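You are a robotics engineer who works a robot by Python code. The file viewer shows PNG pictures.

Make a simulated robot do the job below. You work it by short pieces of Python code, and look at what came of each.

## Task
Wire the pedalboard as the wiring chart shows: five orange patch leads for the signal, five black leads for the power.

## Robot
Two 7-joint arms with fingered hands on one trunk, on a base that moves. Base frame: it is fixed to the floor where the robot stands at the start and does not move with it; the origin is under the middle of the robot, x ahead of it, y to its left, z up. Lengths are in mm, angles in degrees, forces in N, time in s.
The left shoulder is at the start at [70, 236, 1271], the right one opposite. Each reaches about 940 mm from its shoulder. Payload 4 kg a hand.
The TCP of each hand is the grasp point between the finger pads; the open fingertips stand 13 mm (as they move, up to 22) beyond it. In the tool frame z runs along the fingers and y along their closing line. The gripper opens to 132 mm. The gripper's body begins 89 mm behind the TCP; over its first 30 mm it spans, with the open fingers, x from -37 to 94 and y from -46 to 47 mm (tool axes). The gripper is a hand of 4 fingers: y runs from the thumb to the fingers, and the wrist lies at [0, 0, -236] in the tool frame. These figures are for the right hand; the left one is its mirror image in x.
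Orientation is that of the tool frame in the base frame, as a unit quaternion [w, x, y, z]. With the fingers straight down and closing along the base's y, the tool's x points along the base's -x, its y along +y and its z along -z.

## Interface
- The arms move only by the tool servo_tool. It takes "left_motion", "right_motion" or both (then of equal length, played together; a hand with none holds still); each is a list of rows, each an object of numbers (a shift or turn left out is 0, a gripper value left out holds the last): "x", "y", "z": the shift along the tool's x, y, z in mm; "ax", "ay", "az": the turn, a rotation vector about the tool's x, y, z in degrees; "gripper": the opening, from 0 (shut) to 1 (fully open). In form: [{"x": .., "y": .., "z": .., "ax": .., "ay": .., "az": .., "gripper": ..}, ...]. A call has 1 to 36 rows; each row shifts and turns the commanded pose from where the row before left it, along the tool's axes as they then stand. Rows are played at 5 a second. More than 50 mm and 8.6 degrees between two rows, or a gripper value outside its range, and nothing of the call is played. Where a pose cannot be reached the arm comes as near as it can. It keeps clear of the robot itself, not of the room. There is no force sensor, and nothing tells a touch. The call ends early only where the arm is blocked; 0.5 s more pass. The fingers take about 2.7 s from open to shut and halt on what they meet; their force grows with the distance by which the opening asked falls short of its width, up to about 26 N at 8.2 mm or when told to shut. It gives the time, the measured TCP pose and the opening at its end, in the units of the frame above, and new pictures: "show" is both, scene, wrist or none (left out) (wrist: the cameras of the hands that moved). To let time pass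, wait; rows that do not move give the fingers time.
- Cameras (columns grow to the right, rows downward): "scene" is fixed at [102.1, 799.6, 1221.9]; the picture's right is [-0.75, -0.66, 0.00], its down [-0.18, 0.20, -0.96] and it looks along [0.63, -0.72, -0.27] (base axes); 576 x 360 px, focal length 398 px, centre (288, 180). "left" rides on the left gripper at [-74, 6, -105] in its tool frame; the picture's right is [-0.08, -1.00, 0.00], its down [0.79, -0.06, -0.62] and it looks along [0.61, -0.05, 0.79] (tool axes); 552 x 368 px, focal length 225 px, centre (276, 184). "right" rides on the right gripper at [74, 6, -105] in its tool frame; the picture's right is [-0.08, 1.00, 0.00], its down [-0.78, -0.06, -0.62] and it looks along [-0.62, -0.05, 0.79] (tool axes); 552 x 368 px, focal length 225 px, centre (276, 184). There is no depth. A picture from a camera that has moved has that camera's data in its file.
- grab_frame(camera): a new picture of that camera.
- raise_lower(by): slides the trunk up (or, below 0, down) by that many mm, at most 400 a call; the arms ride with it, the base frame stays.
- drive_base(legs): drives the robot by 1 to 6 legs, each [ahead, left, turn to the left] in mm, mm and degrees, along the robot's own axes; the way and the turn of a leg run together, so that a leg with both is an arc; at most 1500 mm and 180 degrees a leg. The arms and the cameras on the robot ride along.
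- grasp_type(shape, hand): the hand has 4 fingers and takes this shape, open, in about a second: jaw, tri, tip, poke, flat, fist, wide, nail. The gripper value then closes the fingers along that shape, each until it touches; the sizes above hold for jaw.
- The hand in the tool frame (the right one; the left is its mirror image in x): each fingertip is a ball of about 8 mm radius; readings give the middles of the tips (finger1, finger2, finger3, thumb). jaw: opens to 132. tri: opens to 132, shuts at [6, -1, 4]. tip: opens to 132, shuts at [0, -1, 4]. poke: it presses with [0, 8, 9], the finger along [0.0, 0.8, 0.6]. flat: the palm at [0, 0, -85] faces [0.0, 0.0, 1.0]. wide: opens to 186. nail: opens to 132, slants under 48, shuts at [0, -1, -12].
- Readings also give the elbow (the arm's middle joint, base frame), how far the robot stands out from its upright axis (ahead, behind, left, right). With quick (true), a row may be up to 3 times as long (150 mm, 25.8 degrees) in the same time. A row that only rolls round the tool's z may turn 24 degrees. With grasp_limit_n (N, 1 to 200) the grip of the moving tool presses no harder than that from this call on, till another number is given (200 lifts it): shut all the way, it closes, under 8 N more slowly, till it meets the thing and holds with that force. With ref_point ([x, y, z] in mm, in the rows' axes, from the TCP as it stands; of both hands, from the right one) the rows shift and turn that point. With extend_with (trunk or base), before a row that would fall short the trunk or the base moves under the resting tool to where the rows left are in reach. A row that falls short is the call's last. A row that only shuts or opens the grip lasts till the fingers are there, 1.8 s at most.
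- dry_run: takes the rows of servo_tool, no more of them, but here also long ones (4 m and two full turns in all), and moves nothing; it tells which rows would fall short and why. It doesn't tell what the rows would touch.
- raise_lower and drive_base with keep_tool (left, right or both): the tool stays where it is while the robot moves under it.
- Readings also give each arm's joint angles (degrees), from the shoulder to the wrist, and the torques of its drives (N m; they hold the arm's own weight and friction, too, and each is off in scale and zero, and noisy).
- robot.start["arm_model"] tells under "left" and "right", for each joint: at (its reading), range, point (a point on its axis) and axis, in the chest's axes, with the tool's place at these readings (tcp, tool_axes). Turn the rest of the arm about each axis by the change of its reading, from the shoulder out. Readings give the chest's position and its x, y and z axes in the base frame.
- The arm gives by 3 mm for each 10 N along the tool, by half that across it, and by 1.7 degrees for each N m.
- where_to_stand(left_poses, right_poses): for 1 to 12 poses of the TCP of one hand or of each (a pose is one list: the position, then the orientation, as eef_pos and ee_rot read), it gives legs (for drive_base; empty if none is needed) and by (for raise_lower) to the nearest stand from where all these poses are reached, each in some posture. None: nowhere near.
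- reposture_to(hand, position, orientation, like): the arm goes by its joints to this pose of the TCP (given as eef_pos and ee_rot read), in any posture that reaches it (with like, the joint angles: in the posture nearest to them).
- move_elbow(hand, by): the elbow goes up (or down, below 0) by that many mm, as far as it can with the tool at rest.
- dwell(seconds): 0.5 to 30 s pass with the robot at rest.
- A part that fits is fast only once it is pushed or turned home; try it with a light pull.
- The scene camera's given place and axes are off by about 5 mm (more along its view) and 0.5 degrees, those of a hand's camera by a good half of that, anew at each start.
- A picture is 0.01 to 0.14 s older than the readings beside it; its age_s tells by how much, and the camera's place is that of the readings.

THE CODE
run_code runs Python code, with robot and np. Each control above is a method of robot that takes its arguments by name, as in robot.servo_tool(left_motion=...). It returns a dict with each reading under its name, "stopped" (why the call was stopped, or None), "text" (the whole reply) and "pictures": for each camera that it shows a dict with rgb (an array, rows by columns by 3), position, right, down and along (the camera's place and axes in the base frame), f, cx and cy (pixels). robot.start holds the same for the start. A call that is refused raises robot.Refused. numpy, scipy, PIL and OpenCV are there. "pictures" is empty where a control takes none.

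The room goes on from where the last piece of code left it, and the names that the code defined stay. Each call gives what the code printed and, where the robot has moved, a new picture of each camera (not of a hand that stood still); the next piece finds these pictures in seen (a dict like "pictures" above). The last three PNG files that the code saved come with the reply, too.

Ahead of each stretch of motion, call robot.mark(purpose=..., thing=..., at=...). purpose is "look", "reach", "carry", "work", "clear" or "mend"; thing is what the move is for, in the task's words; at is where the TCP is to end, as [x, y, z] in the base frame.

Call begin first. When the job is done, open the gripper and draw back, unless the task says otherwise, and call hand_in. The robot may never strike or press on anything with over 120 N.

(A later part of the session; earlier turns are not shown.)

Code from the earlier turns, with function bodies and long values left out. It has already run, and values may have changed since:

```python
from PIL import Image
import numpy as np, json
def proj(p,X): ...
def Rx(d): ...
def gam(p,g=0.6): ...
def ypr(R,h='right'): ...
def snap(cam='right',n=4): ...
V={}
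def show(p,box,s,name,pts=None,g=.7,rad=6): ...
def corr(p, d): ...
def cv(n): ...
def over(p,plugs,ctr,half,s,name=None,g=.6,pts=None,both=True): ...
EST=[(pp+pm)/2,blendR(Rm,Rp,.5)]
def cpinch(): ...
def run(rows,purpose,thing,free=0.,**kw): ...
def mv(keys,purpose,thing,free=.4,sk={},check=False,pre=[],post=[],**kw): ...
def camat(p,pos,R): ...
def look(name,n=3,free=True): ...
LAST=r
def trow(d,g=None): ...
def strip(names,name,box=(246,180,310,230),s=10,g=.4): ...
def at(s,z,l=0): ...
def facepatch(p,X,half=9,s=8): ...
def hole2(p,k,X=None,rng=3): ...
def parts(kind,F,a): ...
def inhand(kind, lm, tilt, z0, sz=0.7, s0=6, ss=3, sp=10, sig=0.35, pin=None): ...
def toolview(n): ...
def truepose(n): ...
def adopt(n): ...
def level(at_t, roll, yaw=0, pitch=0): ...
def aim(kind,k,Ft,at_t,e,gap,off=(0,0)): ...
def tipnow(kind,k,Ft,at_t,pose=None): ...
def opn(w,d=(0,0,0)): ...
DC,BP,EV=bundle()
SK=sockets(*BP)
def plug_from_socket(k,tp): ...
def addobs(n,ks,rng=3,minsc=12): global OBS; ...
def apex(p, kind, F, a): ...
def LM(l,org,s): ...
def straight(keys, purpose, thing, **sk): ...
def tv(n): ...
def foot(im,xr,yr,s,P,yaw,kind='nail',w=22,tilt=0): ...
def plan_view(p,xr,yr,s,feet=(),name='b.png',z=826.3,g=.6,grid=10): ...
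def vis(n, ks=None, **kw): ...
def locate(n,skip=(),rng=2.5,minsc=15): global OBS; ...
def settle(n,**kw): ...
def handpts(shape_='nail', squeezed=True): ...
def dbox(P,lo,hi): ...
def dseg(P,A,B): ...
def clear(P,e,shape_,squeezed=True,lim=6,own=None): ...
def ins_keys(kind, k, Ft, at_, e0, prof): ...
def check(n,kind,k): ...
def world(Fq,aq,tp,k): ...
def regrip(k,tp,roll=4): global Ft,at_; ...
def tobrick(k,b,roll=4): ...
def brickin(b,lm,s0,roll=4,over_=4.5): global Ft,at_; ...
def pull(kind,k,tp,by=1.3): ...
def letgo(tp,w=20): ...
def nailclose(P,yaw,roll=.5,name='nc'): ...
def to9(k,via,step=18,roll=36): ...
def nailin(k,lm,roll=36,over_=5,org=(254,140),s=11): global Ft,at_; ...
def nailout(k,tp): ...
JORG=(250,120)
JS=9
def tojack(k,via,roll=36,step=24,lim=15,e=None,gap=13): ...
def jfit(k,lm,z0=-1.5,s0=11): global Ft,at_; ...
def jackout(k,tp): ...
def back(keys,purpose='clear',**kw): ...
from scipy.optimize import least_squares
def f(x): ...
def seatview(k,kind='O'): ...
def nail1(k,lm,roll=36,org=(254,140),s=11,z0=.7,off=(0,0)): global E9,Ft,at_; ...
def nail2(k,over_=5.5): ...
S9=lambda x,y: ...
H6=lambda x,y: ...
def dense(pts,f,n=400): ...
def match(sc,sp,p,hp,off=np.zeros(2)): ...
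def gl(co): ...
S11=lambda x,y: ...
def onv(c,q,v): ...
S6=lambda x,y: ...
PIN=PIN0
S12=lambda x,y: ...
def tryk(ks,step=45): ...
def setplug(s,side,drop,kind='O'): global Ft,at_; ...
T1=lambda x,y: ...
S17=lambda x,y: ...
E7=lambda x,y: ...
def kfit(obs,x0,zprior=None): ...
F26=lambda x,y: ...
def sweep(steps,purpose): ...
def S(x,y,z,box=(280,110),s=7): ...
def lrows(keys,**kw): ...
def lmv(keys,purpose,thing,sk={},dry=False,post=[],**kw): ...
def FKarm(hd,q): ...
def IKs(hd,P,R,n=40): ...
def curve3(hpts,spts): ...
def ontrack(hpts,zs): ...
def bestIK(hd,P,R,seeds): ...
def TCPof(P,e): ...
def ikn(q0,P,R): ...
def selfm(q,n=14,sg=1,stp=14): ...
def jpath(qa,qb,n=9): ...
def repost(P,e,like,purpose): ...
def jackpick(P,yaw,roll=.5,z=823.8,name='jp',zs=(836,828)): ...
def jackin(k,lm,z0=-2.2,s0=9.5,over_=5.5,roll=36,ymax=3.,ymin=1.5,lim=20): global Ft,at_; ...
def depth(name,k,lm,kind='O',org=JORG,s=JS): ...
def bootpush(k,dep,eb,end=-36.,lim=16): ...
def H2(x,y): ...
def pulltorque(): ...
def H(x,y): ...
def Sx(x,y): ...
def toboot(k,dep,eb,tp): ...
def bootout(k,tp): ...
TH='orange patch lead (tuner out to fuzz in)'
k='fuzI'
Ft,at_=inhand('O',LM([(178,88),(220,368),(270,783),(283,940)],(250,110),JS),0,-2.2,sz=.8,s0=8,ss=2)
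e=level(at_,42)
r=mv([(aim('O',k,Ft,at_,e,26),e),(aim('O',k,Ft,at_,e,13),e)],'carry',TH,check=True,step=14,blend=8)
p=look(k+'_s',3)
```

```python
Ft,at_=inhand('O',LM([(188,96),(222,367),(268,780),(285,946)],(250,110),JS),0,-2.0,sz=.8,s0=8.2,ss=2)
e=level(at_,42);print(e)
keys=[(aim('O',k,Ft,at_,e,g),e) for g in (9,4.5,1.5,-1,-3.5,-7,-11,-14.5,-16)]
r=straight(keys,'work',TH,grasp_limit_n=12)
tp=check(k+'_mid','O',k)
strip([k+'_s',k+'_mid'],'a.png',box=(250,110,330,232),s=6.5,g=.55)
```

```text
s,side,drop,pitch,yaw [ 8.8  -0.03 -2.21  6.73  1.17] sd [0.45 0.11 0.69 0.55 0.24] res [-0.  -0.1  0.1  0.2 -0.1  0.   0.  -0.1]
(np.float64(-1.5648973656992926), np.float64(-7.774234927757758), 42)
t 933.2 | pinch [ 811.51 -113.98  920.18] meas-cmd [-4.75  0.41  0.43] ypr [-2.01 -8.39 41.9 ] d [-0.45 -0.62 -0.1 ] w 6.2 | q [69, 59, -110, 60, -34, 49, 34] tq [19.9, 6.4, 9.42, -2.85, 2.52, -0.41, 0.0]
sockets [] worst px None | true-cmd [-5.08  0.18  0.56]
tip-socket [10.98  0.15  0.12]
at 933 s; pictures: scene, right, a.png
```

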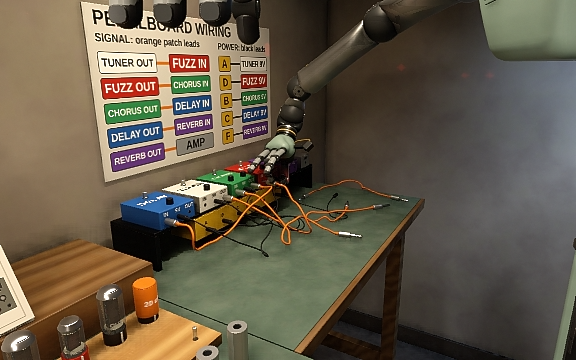

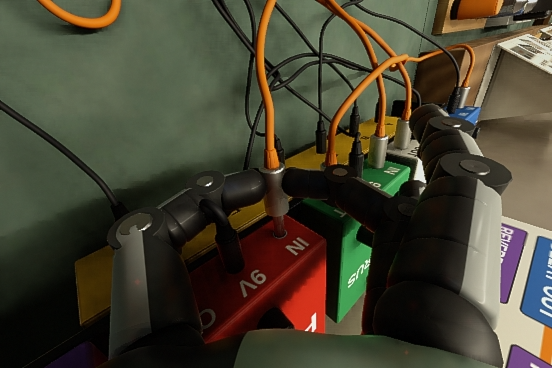

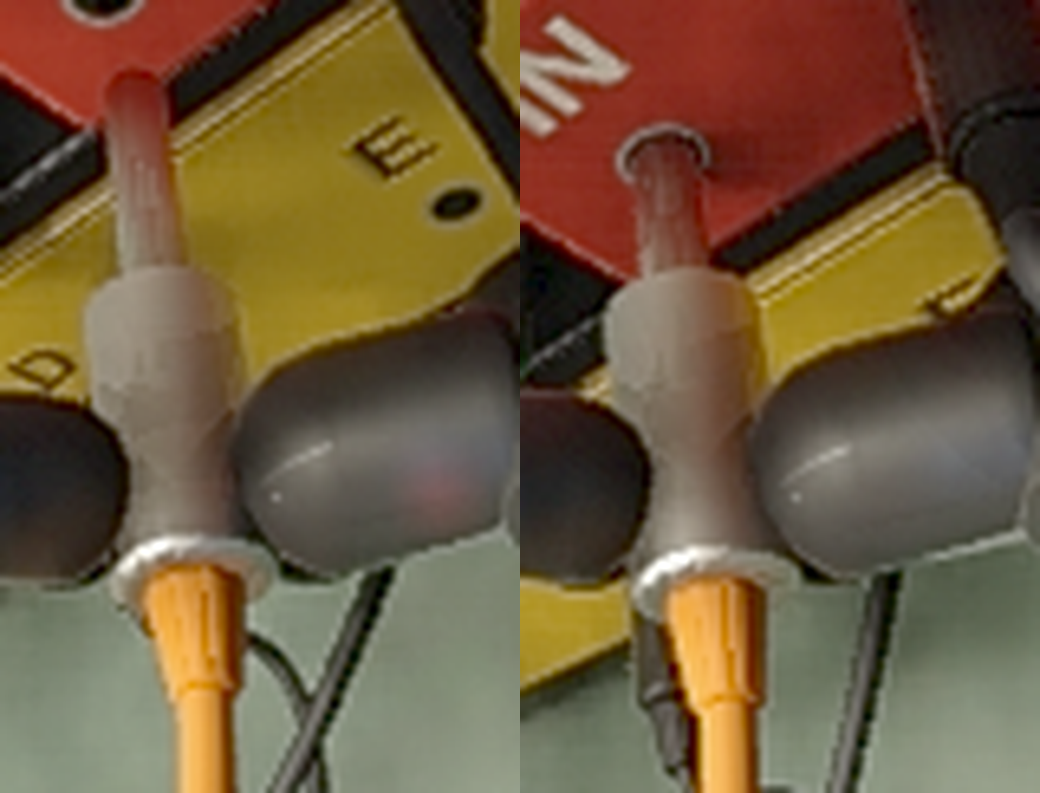

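```python
pm=cv(k+'_mid');show(pm,(255,85,400,215),7.5,'b.png',g=.45)
print(proj(corr(camat(V[k+'_mid'],*tp),DC),SK[k]),(250+(663-520)/6.5,110+157/6.5))
gap=depth(k+'_mid',k,[None,(683-520,270),(716-520,576),(728-520,698)],org=(250,110),s=6.5)
```

```text
[272.36 134.55] (272.0, 134.15384615384616)
gap [19.6] res [ 0.5  0.7  0.8 -0.3  1.2 -0.6]
at 933 s; pictures: b.png
```

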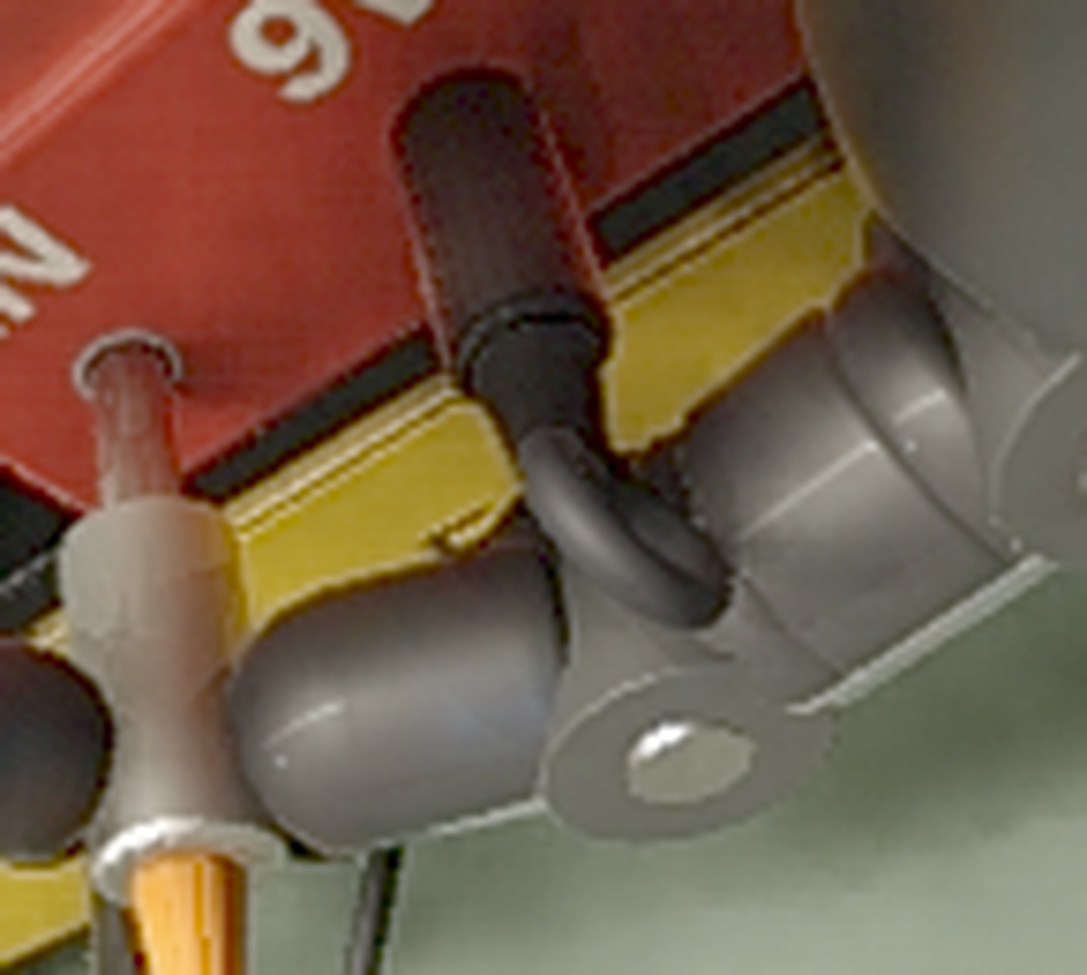

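```python
r=straight([(aim('O',k,Ft,at_,e,-18.5),e)],'work',TH,grasp_limit_n=15)
tp=check(k+'_mid','O',k)
show(cv(k+'_mid'),(250,110,310,232),JS,'a.png',g=.5)
```

```text
t 933.8 | pinch [ 813.8  -114.23  919.58] meas-cmd [-4.96  0.17 -0.17] ypr [-2.01 -8.39 41.9 ] d [-0.45 -0.62 -0.1 ] w 6.2 | q [69, 59, -110, 58, -35, 50, 34] tq [20.33, 5.6, 9.45, -2.75, 2.74, -0.73, -0.01]
sockets [] worst px None | true-cmd [-5.27  0.48 -0.08]
tip-socket [13.29  0.46 -0.48]
at 934 s; pictures: scene, right, a.png
```

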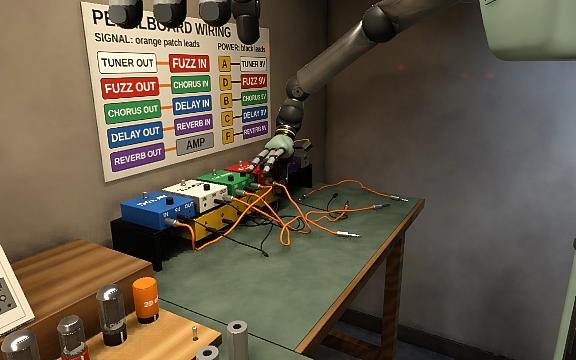

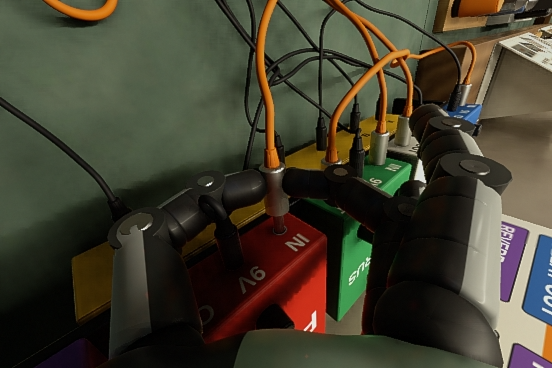

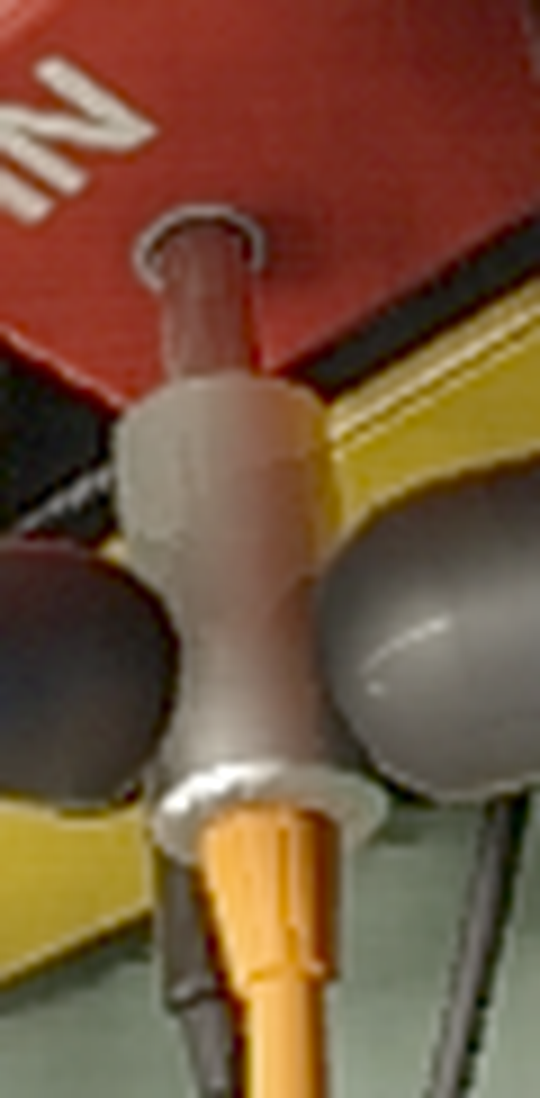

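```python
gap=depth(k+'_mid',k,[None,(220,375),(268,803),(285,968)],org=(250,110),s=9)
dep=29.8-gap;eb=(0,-1,44)
ok=toboot(k,dep,eb,tp);print(ok)
Image.fromarray(gam(cv(k+'_b'),.55)['rgb']).resize((1104,736),Image.LANCZOS).save('a.png')
```

```text
gap [17.8] res [ 0.9  0.6  0.9 -0.5  1.2 -0.3]
t 935.0 | pinch [ 814.07 -110.11  918.77] meas-cmd [ 0.08  3.86 -0.9 ] ypr [-1.42 -7.79 42.01] d [ 0.14 -0.01  0.01] w 23.1 | q [69, 59, -110, 60, -34, 49, 34] tq [16.23, 7.31, 6.33, -1.02, 0.52, 0.64, 0.02]
t 936.6 | pinch [ 794.5  -111.54  921.73] meas-cmd [-0.34  2.59  1.03] ypr [-0.32 -1.15 43.87] d [-0.32 -0.15 -0.13] w 23.3 | q [64, 68, -104, 72, -27, 40, 36] tq [13.8, 8.37, 7.55, -0.03, 0.65, 0.66, 0.06]
sockets ['E', 'tunI'] worst px 0.1 | true-cmd [0.35 1.6  0.48]
off [0.45 2.41 0.52]
True
at 937 s; pictures: scene, right, b.png, a.png
```

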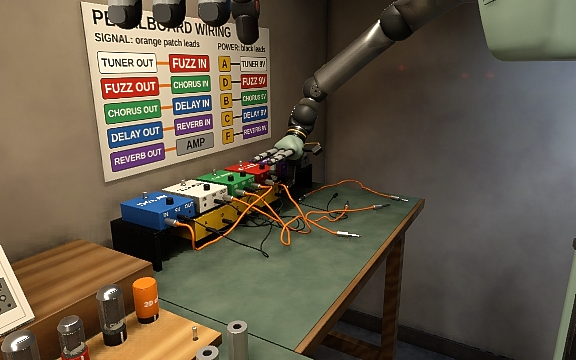

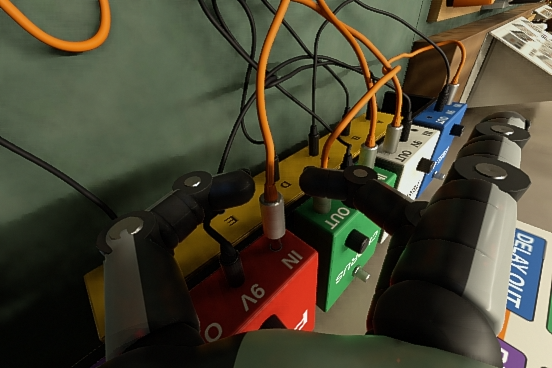

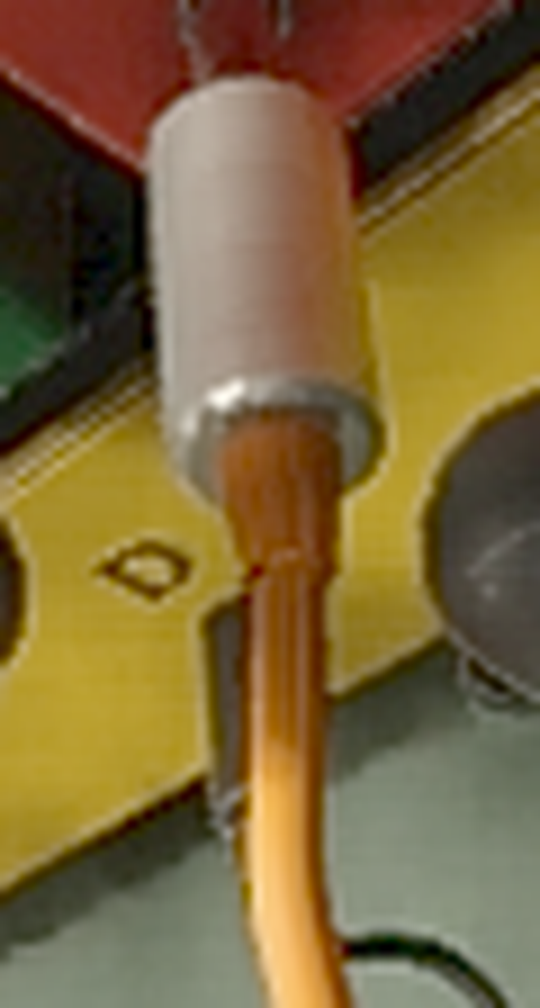

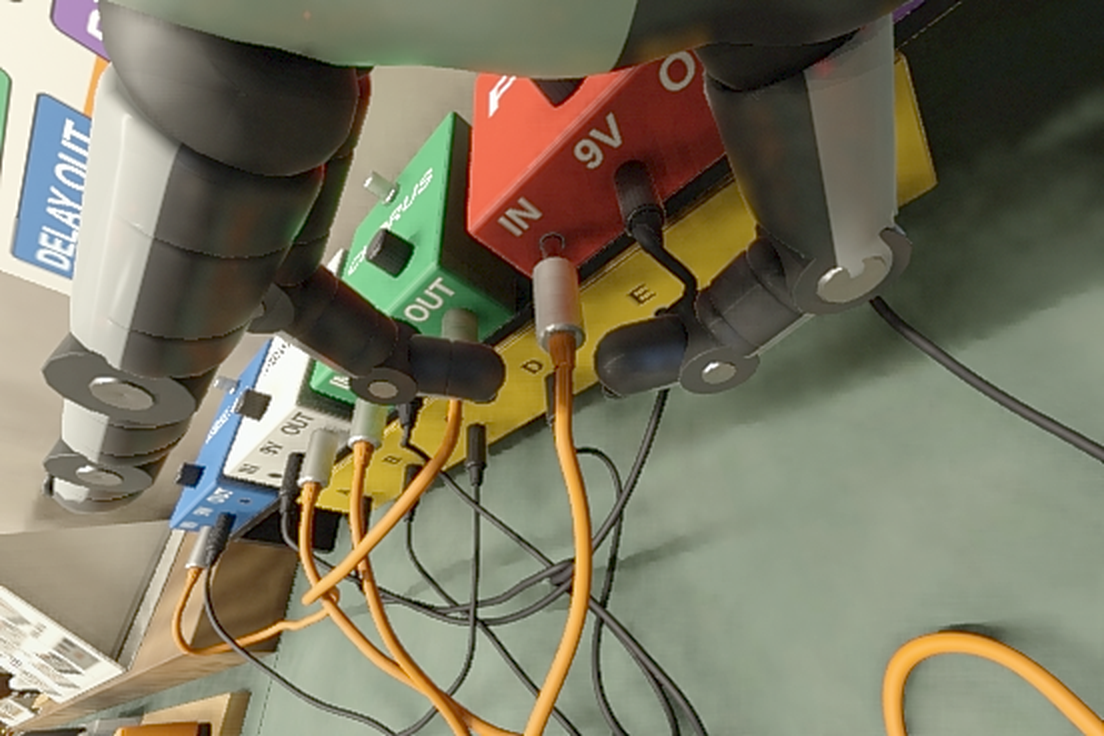

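```python
tp=bootpush(k,dep,eb,end=-37.5)
show(cv(k+'_in'),(255,85,400,215),7.5,'b.png',g=.45)
```

```text
t 937.9 | pinch [ 793.51 -114.62  921.5 ] meas-cmd [-1.34 -0.47  0.83] ypr [ 0.2  -0.79 44.11] d [0.2  0.21 0.11] w 23.3 | q [64, 68, -104, 72, -27, 40, 36] tq [13.22, 8.57, 7.41, 0.45, 0.85, 0.6, 0.11]
t 940.0 | pinch [ 792.98 -114.72  921.3 ] meas-cmd [-1.87 -0.57  0.63] ypr [ 0.2  -0.79 44.11] d [0.2  0.21 0.11] w 0.0 | q [64, 68, -104, 72, -27, 40, 36] tq [13.65, 8.6, 7.73, -0.61, 0.98, 0.61, 0.01]
t 942.3 | pinch [ 811.04 -116.28  921.82] meas-cmd [-9.36 -2.14  1.13] ypr [-0.5  -1.59 43.9 ] d [-0.5  -0.59 -0.1 ] w 0.5 | q [64, 64, -104, 66, -29, 44, 35] tq [21.35, 7.52, 13.39, -5.33, 5.06, -2.64, -0.04]
sockets [] worst px None | true-cmd [-9.62 -1.46  0.95]
tip-socket [27.92 -1.51  0.44]
[[23.3, 90.8, -2.4], [-0.2, 6.1, -11.9], [-23.0, 89.5, -1.8], [-0.1, -10.8, -13.8]]
at 942 s; pictures: scene, right, a.png, b.png
```

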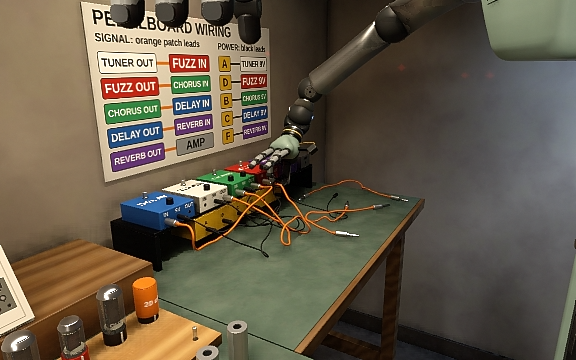

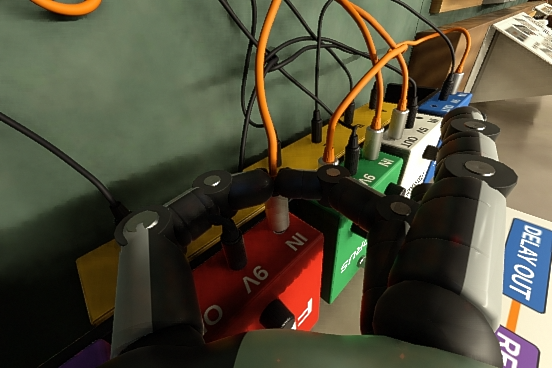

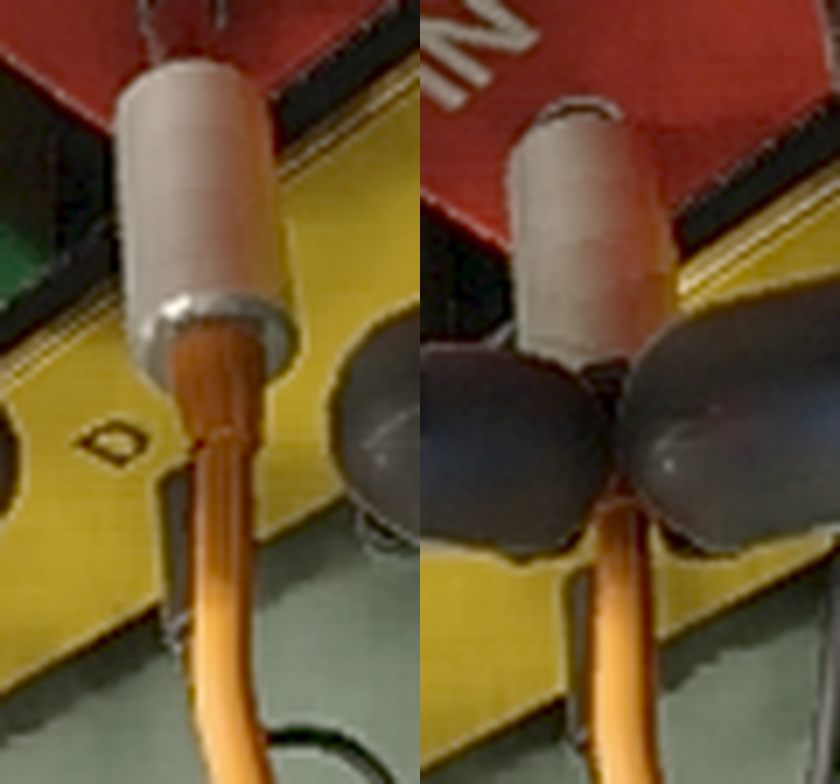

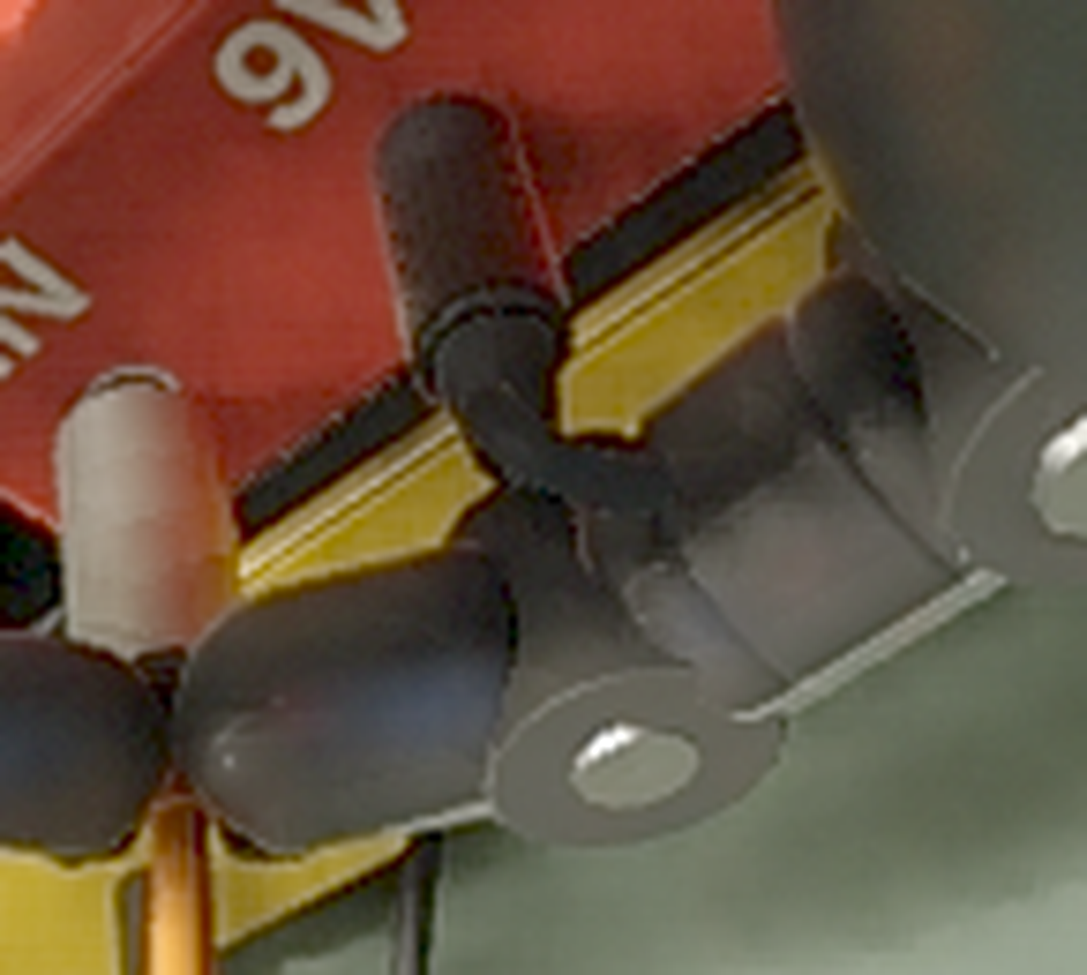

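```python
Pm=tp[0]+tp[1]@PIN;em=ypr(tp[1]);print(Pm,em)
clear(Pm,em,'nail',own=k,lim=8);clear(Pm+[6,0,0],em,'nail',own=k,lim=8)
cam=corr(camat(V[k+'_in'],*tp),DC)
over(cam,[('O',SK[k]-[6,0,0],np.array([1.,0,0])),('K',SK['fuz9'],np.array([1.,0,0]))],np.array([300,140]),(45,50),6,'c.png',g=.45)
sp=snap('scene',4);show(sp,(235,125,325,205),12,'a.png',g=.6)
```

```text
[ 810.79 -115.6   921.64] [-0.51 -1.67 43.92]
clear: {'thumb/plug fuz9': 3.1}
clear: {'thumb/plug fuz9': 2.3, 'palm/fuz': 7.4}
box (255, 90, 345, 190) s 6
at 942 s; pictures: c.png, a.png
```

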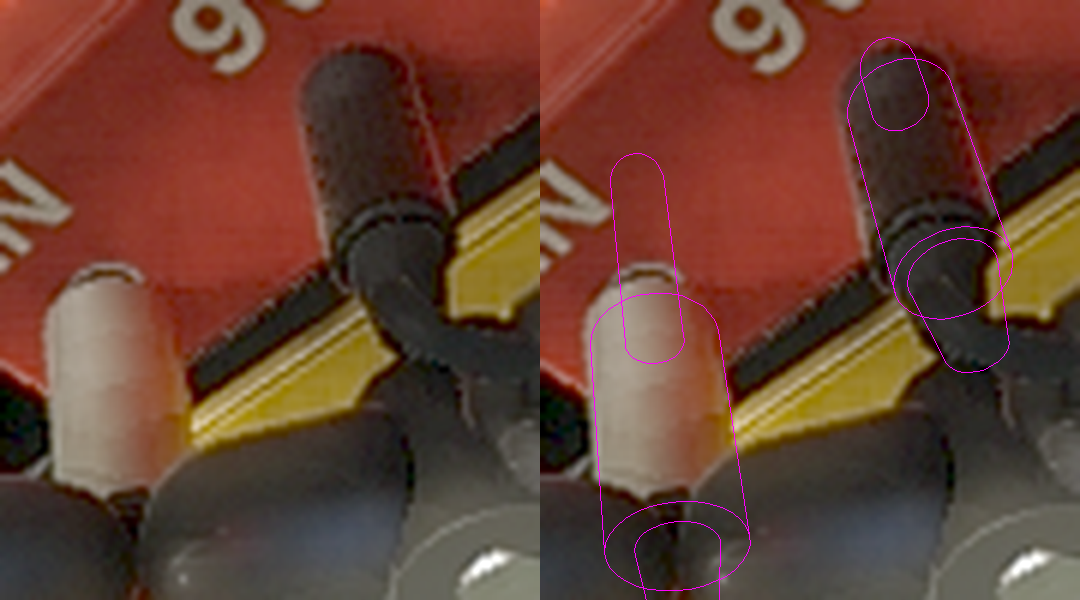

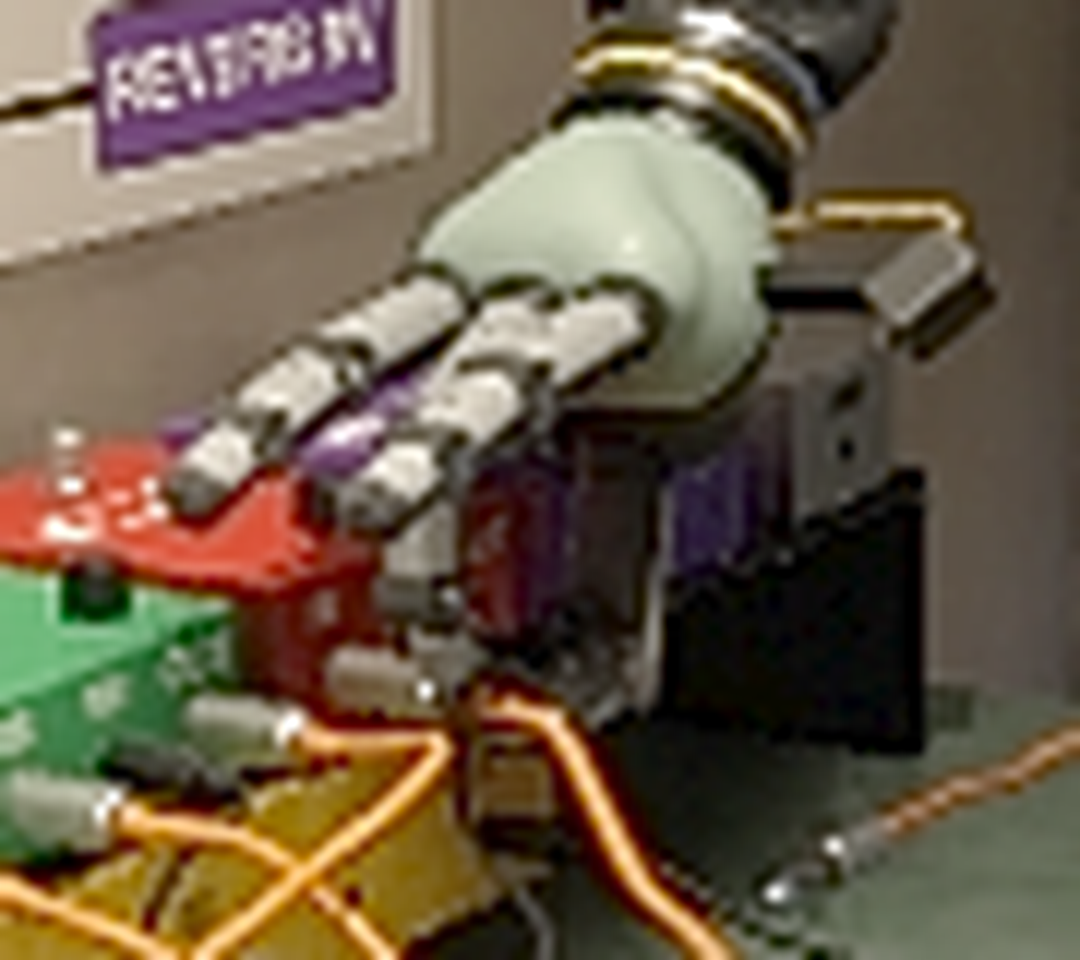

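```python
r=run([trow([0,1.0,-.6]),trow([0,1.0,-.6]),dict(x=0.)],'work',TH,grasp_limit_n=18)
tp=check(k+'_in2','O',k)
strip([k+'_in',k+'_in2'],'a.png',box=(250,95,340,200),s=6,g=.45)
```

```text
t 943.4 | pinch [ 811.07 -116.08  921.43] meas-cmd [-9.32 -3.94  1.93] ypr [-0.44 -1.44 43.89] d [-0.44 -0.44 -0.11] w 0.1 | q [64, 64, -104, 66, -28, 43, 35] tq [20.58, 6.05, 12.76, -4.82, 4.73, -2.33, -0.08]
sockets [] worst px None | true-cmd [-9.59 -3.27  1.75]
tip-socket [27.94 -1.37  0.15]
at 943 s; pictures: scene, a.png
```

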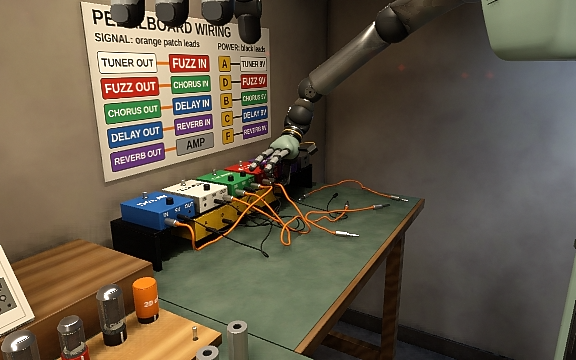

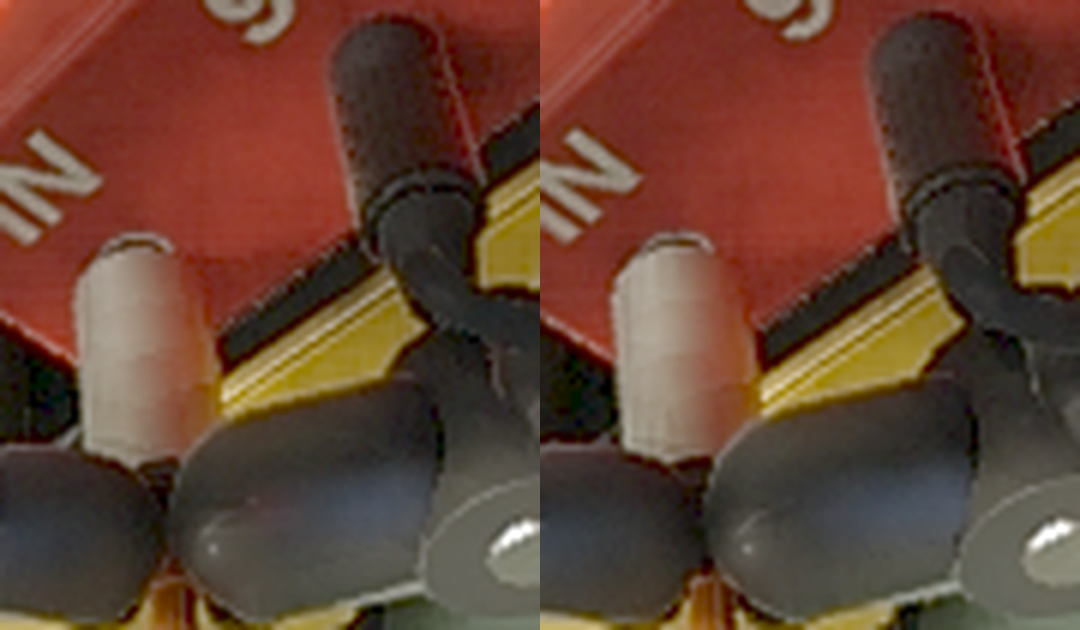

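```python
def toboot(k,dep,eb,tp,drop=-4.6,g=20):
    d=tp[0]-EST[0]
    r=run([trow(d*.9,g),dict(x=0.),dict(x=0.)],'work',TH,grasp_limit_n=12)
    setplug(-8.5,-.8,drop);Pb=aim('O',k,Ft,at_,eb,-dep);P0=cpinch();e0=ypr(EST[1])
    far=np.linalg.norm(Pb-P0)>12
    r=straight(([((P0+Pb)/2,tuple((e0+np.array(eb))/2))] if far else [])+[(Pb,eb)],'work',TH)
    p=look(k+'_b',3);settle(k+'_b',skip=(k,));print('off',cpinch()-Pb)
    show(p,(250,120,310,232),JS,'b.png',g=.5)
    return np.linalg.norm(cpinch()-Pb)<3.5
dep=23.0
ok=toboot(k,dep,eb,tp);print(ok)
show(cv(k+'_b'),(255,85,400,215),7.5,'a.png',g=.45)
```

```text
t 944.5 | pinch [ 812.36 -116.23  921.42] meas-cmd [ 0.6  -1.15  0.35] ypr [ 0.12 -0.96 43.97] d [ 0.12  0.04 -0.03] w 21.6 | q [64, 65, -104, 67, -28, 43, 35] tq [14.44, 8.3, 6.78, -0.69, 0.65, 0.72, 0.01]
t 945.1 | pinch [ 806.54 -115.21  920.72] meas-cmd [ 0.69 -2.32  1.33] ypr [ 0.33 -0.75 43.96] d [ 0.33  0.25 -0.04] w 20.8 | q [64, 66, -104, 69, -28, 42, 35] tq [13.48, 8.31, 7.35, -0.26, 0.81, 0.74, 0.09]
sockets ['tunI'] worst px 0.05 | true-cmd [ 0.38 -0.77  0.74]
off [ 0.4  -1.51  1.13]
True
at 945 s; pictures: scene, right, b.png, a.png
```

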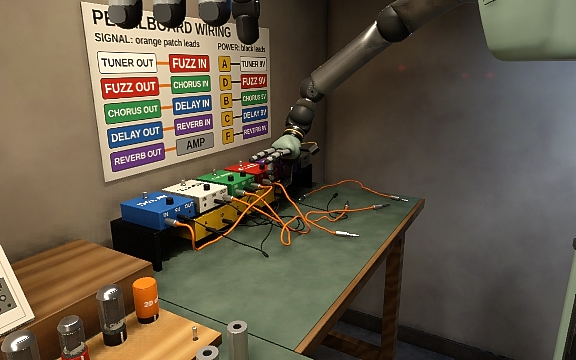

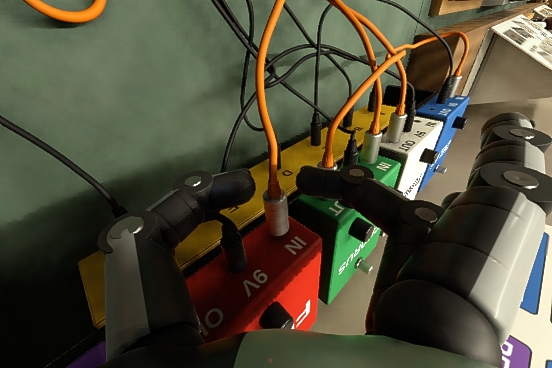

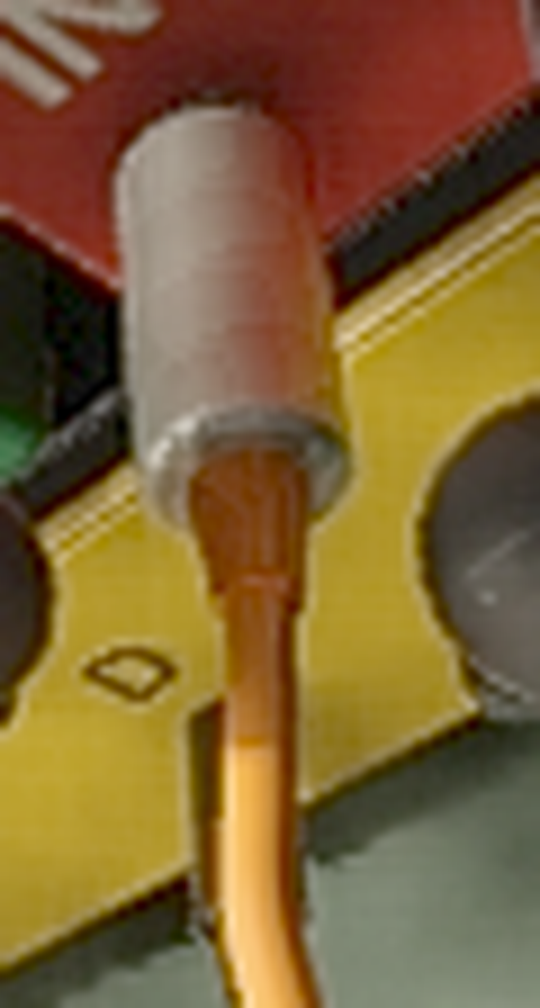

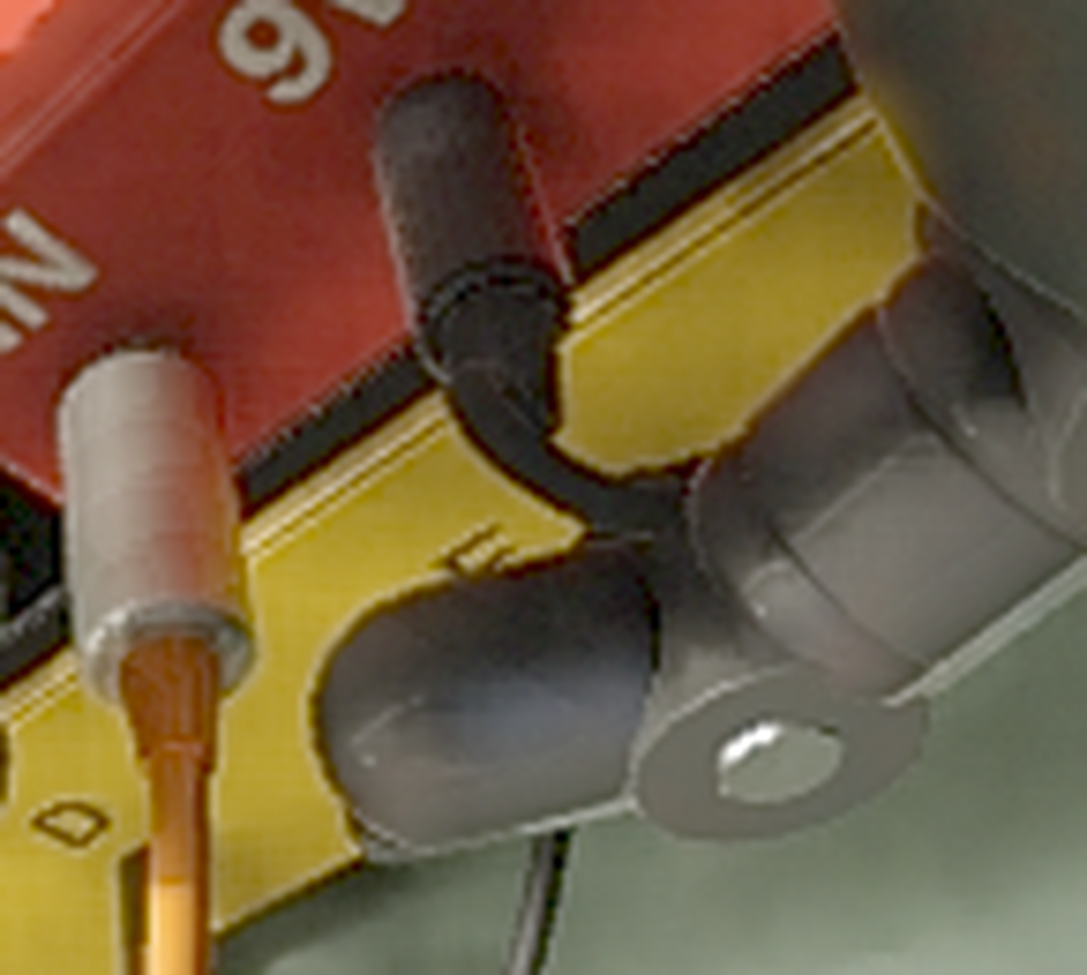

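```python
def plugpose(name,obs,x0=5.):
    # obs: (kind,socket,landmarks in picture px, unknown gap?) -> hand offset and gap
    pos,R=V[name]['true']
    def f(x):
        cam=corr(camat(V[name],pos+x[:3],R),DC);res=[]
        for kind,k_,L,unk in obs:
            A_=apex(cam,kind,SK[k_]-[x[3] if unk else 0,0,0],np.array([1.,0,0]))
            res+=[(A_[i]-np.array(q))/.5 for i,q in enumerate(L) if q is not None]
        return np.r_[np.ravel(res),x[:3]/1.5]
    s=least_squares(f,[0,0,0,x0]);print('offset,gap',s.x.round(2),'sd',np.sqrt(np.diag(np.linalg.inv(s.jac.T@s.jac))).round(2),'res',(s.fun[:-3]*.5).round(1));return s.x
x=plugpose(k+'_b',[('O',k,LM([None,(215,108),(248,449),(257,579)],JORG,JS),True),('K','fuz9',LM([None,(440,72),(495,283),None],(255,85),7.5),False)])
```

```text
offset,gap [-0.64 -1.06  0.82  6.07] sd [0.71 0.29 0.45 0.42] res [-0.2  1.1 -0.5 -0.6 -0.2 -0.2  0.  -0.2  0.8 -0. ]
at 945 s; pictures: none, as the robot has not moved
```

```python
EST[0]=EST[0]+x[:3]*.8;dep=29.8-x[3]
tp=bootpush(k,dep,eb,end=-37.5)
print(LAST['right_gripper_width'])
```

```text
t 945.7 | pinch [ 807.38 -113.03  919.72] meas-cmd [ 0.79 -0.14  0.33] ypr [ 0.12 -0.96 43.97] d [ 0.12  0.04 -0.03] w 20.5 | q [64, 66, -104, 68, -28, 42, 35] tq [14.35, 8.61, 7.05, -0.64, 0.63, 0.81, 0.02]
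t 947.6 | pinch [ 807.16 -113.09  919.52] meas-cmd [ 0.57 -0.2   0.13] ypr [ 0.12 -0.96 43.97] d [ 0.12  0.04 -0.03] w 0.8 | q [64, 66, -104, 68, -28, 42, 35] tq [13.93, 8.52, 7.86, -0.51, 0.85, 0.7, 0.05]
t 948.8 | pinch [ 813.   -111.97  917.23] meas-cmd [-7.37  0.91 -2.17] ypr [-0.15 -1.32 43.89] d [-0.15 -0.32 -0.11] w 0.8 | q [64, 64, -104, 65, -28, 43, 35] tq [19.4, 9.06, 11.59, -4.37, 3.77, -1.66, 0.05]
sockets [] worst px None | true-cmd [-7.45  1.15 -2.33]
tip-socket [30.1   1.24 -2.64]
[[23.3, 77.3, 3.7], [0.1, 5.8, -10.6], [-22.9, 78.2, 4.2], [-0.1, -10.9, -13.3]]
0.8
at 949 s; pictures: scene, right, a.png
```

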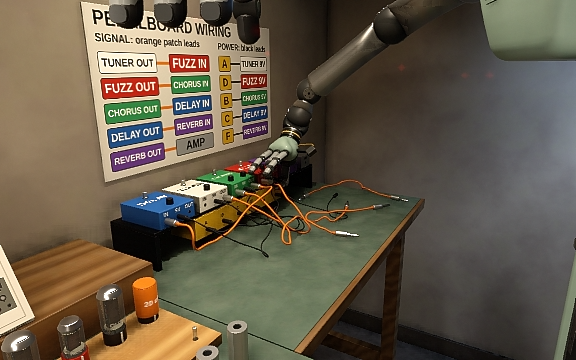

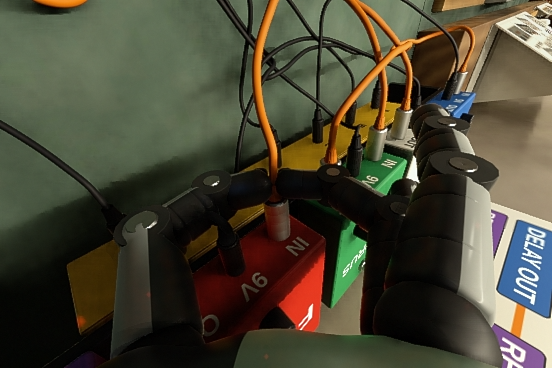

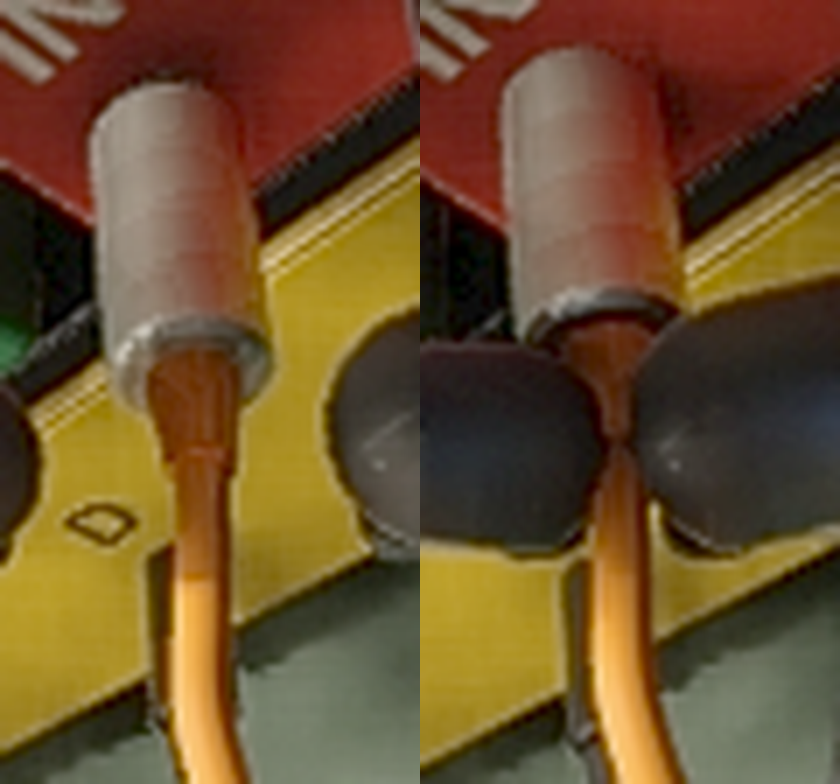

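```python
bootout(k,tp)
show(cv(k+'_free'),(255,85,400,215),7.5,'b.png',g=.45)
```

```text
t 949.5 | pinch [ 810.   -113.03  917.02] meas-cmd [-1.67 -0.94 -0.74] ypr [ 0.24 -0.66 43.95] d [ 0.24  0.34 -0.05] w 0.7 | q [63, 65, -103, 67, -28, 42, 35] tq [14.02, 6.6, 7.84, 0.42, 1.13, 0.83, 0.01]
sockets [] worst px None | true-cmd [-1.34  0.86 -0.61]
tip-socket [27.48  1.59 -2.01]
t 950.5 | pinch [ 811.46 -109.85  916.21] meas-cmd [ 0.96  1.47 -0.99] ypr [ 0.13 -0.95 44.01] d [0.13 0.05 0.01] w 21.2 | q [63, 65, -103, 67, -28, 42, 35] tq [14.4, 8.65, 6.89, -0.27, 0.67, 0.71, 0.06]
sockets [] worst px None | true-cmd [ 0.57  2.28 -1.28]
box (253, 142, 305, 230) s 8
at 950 s; pictures: scene, right, c.png, a.png, b.png
```

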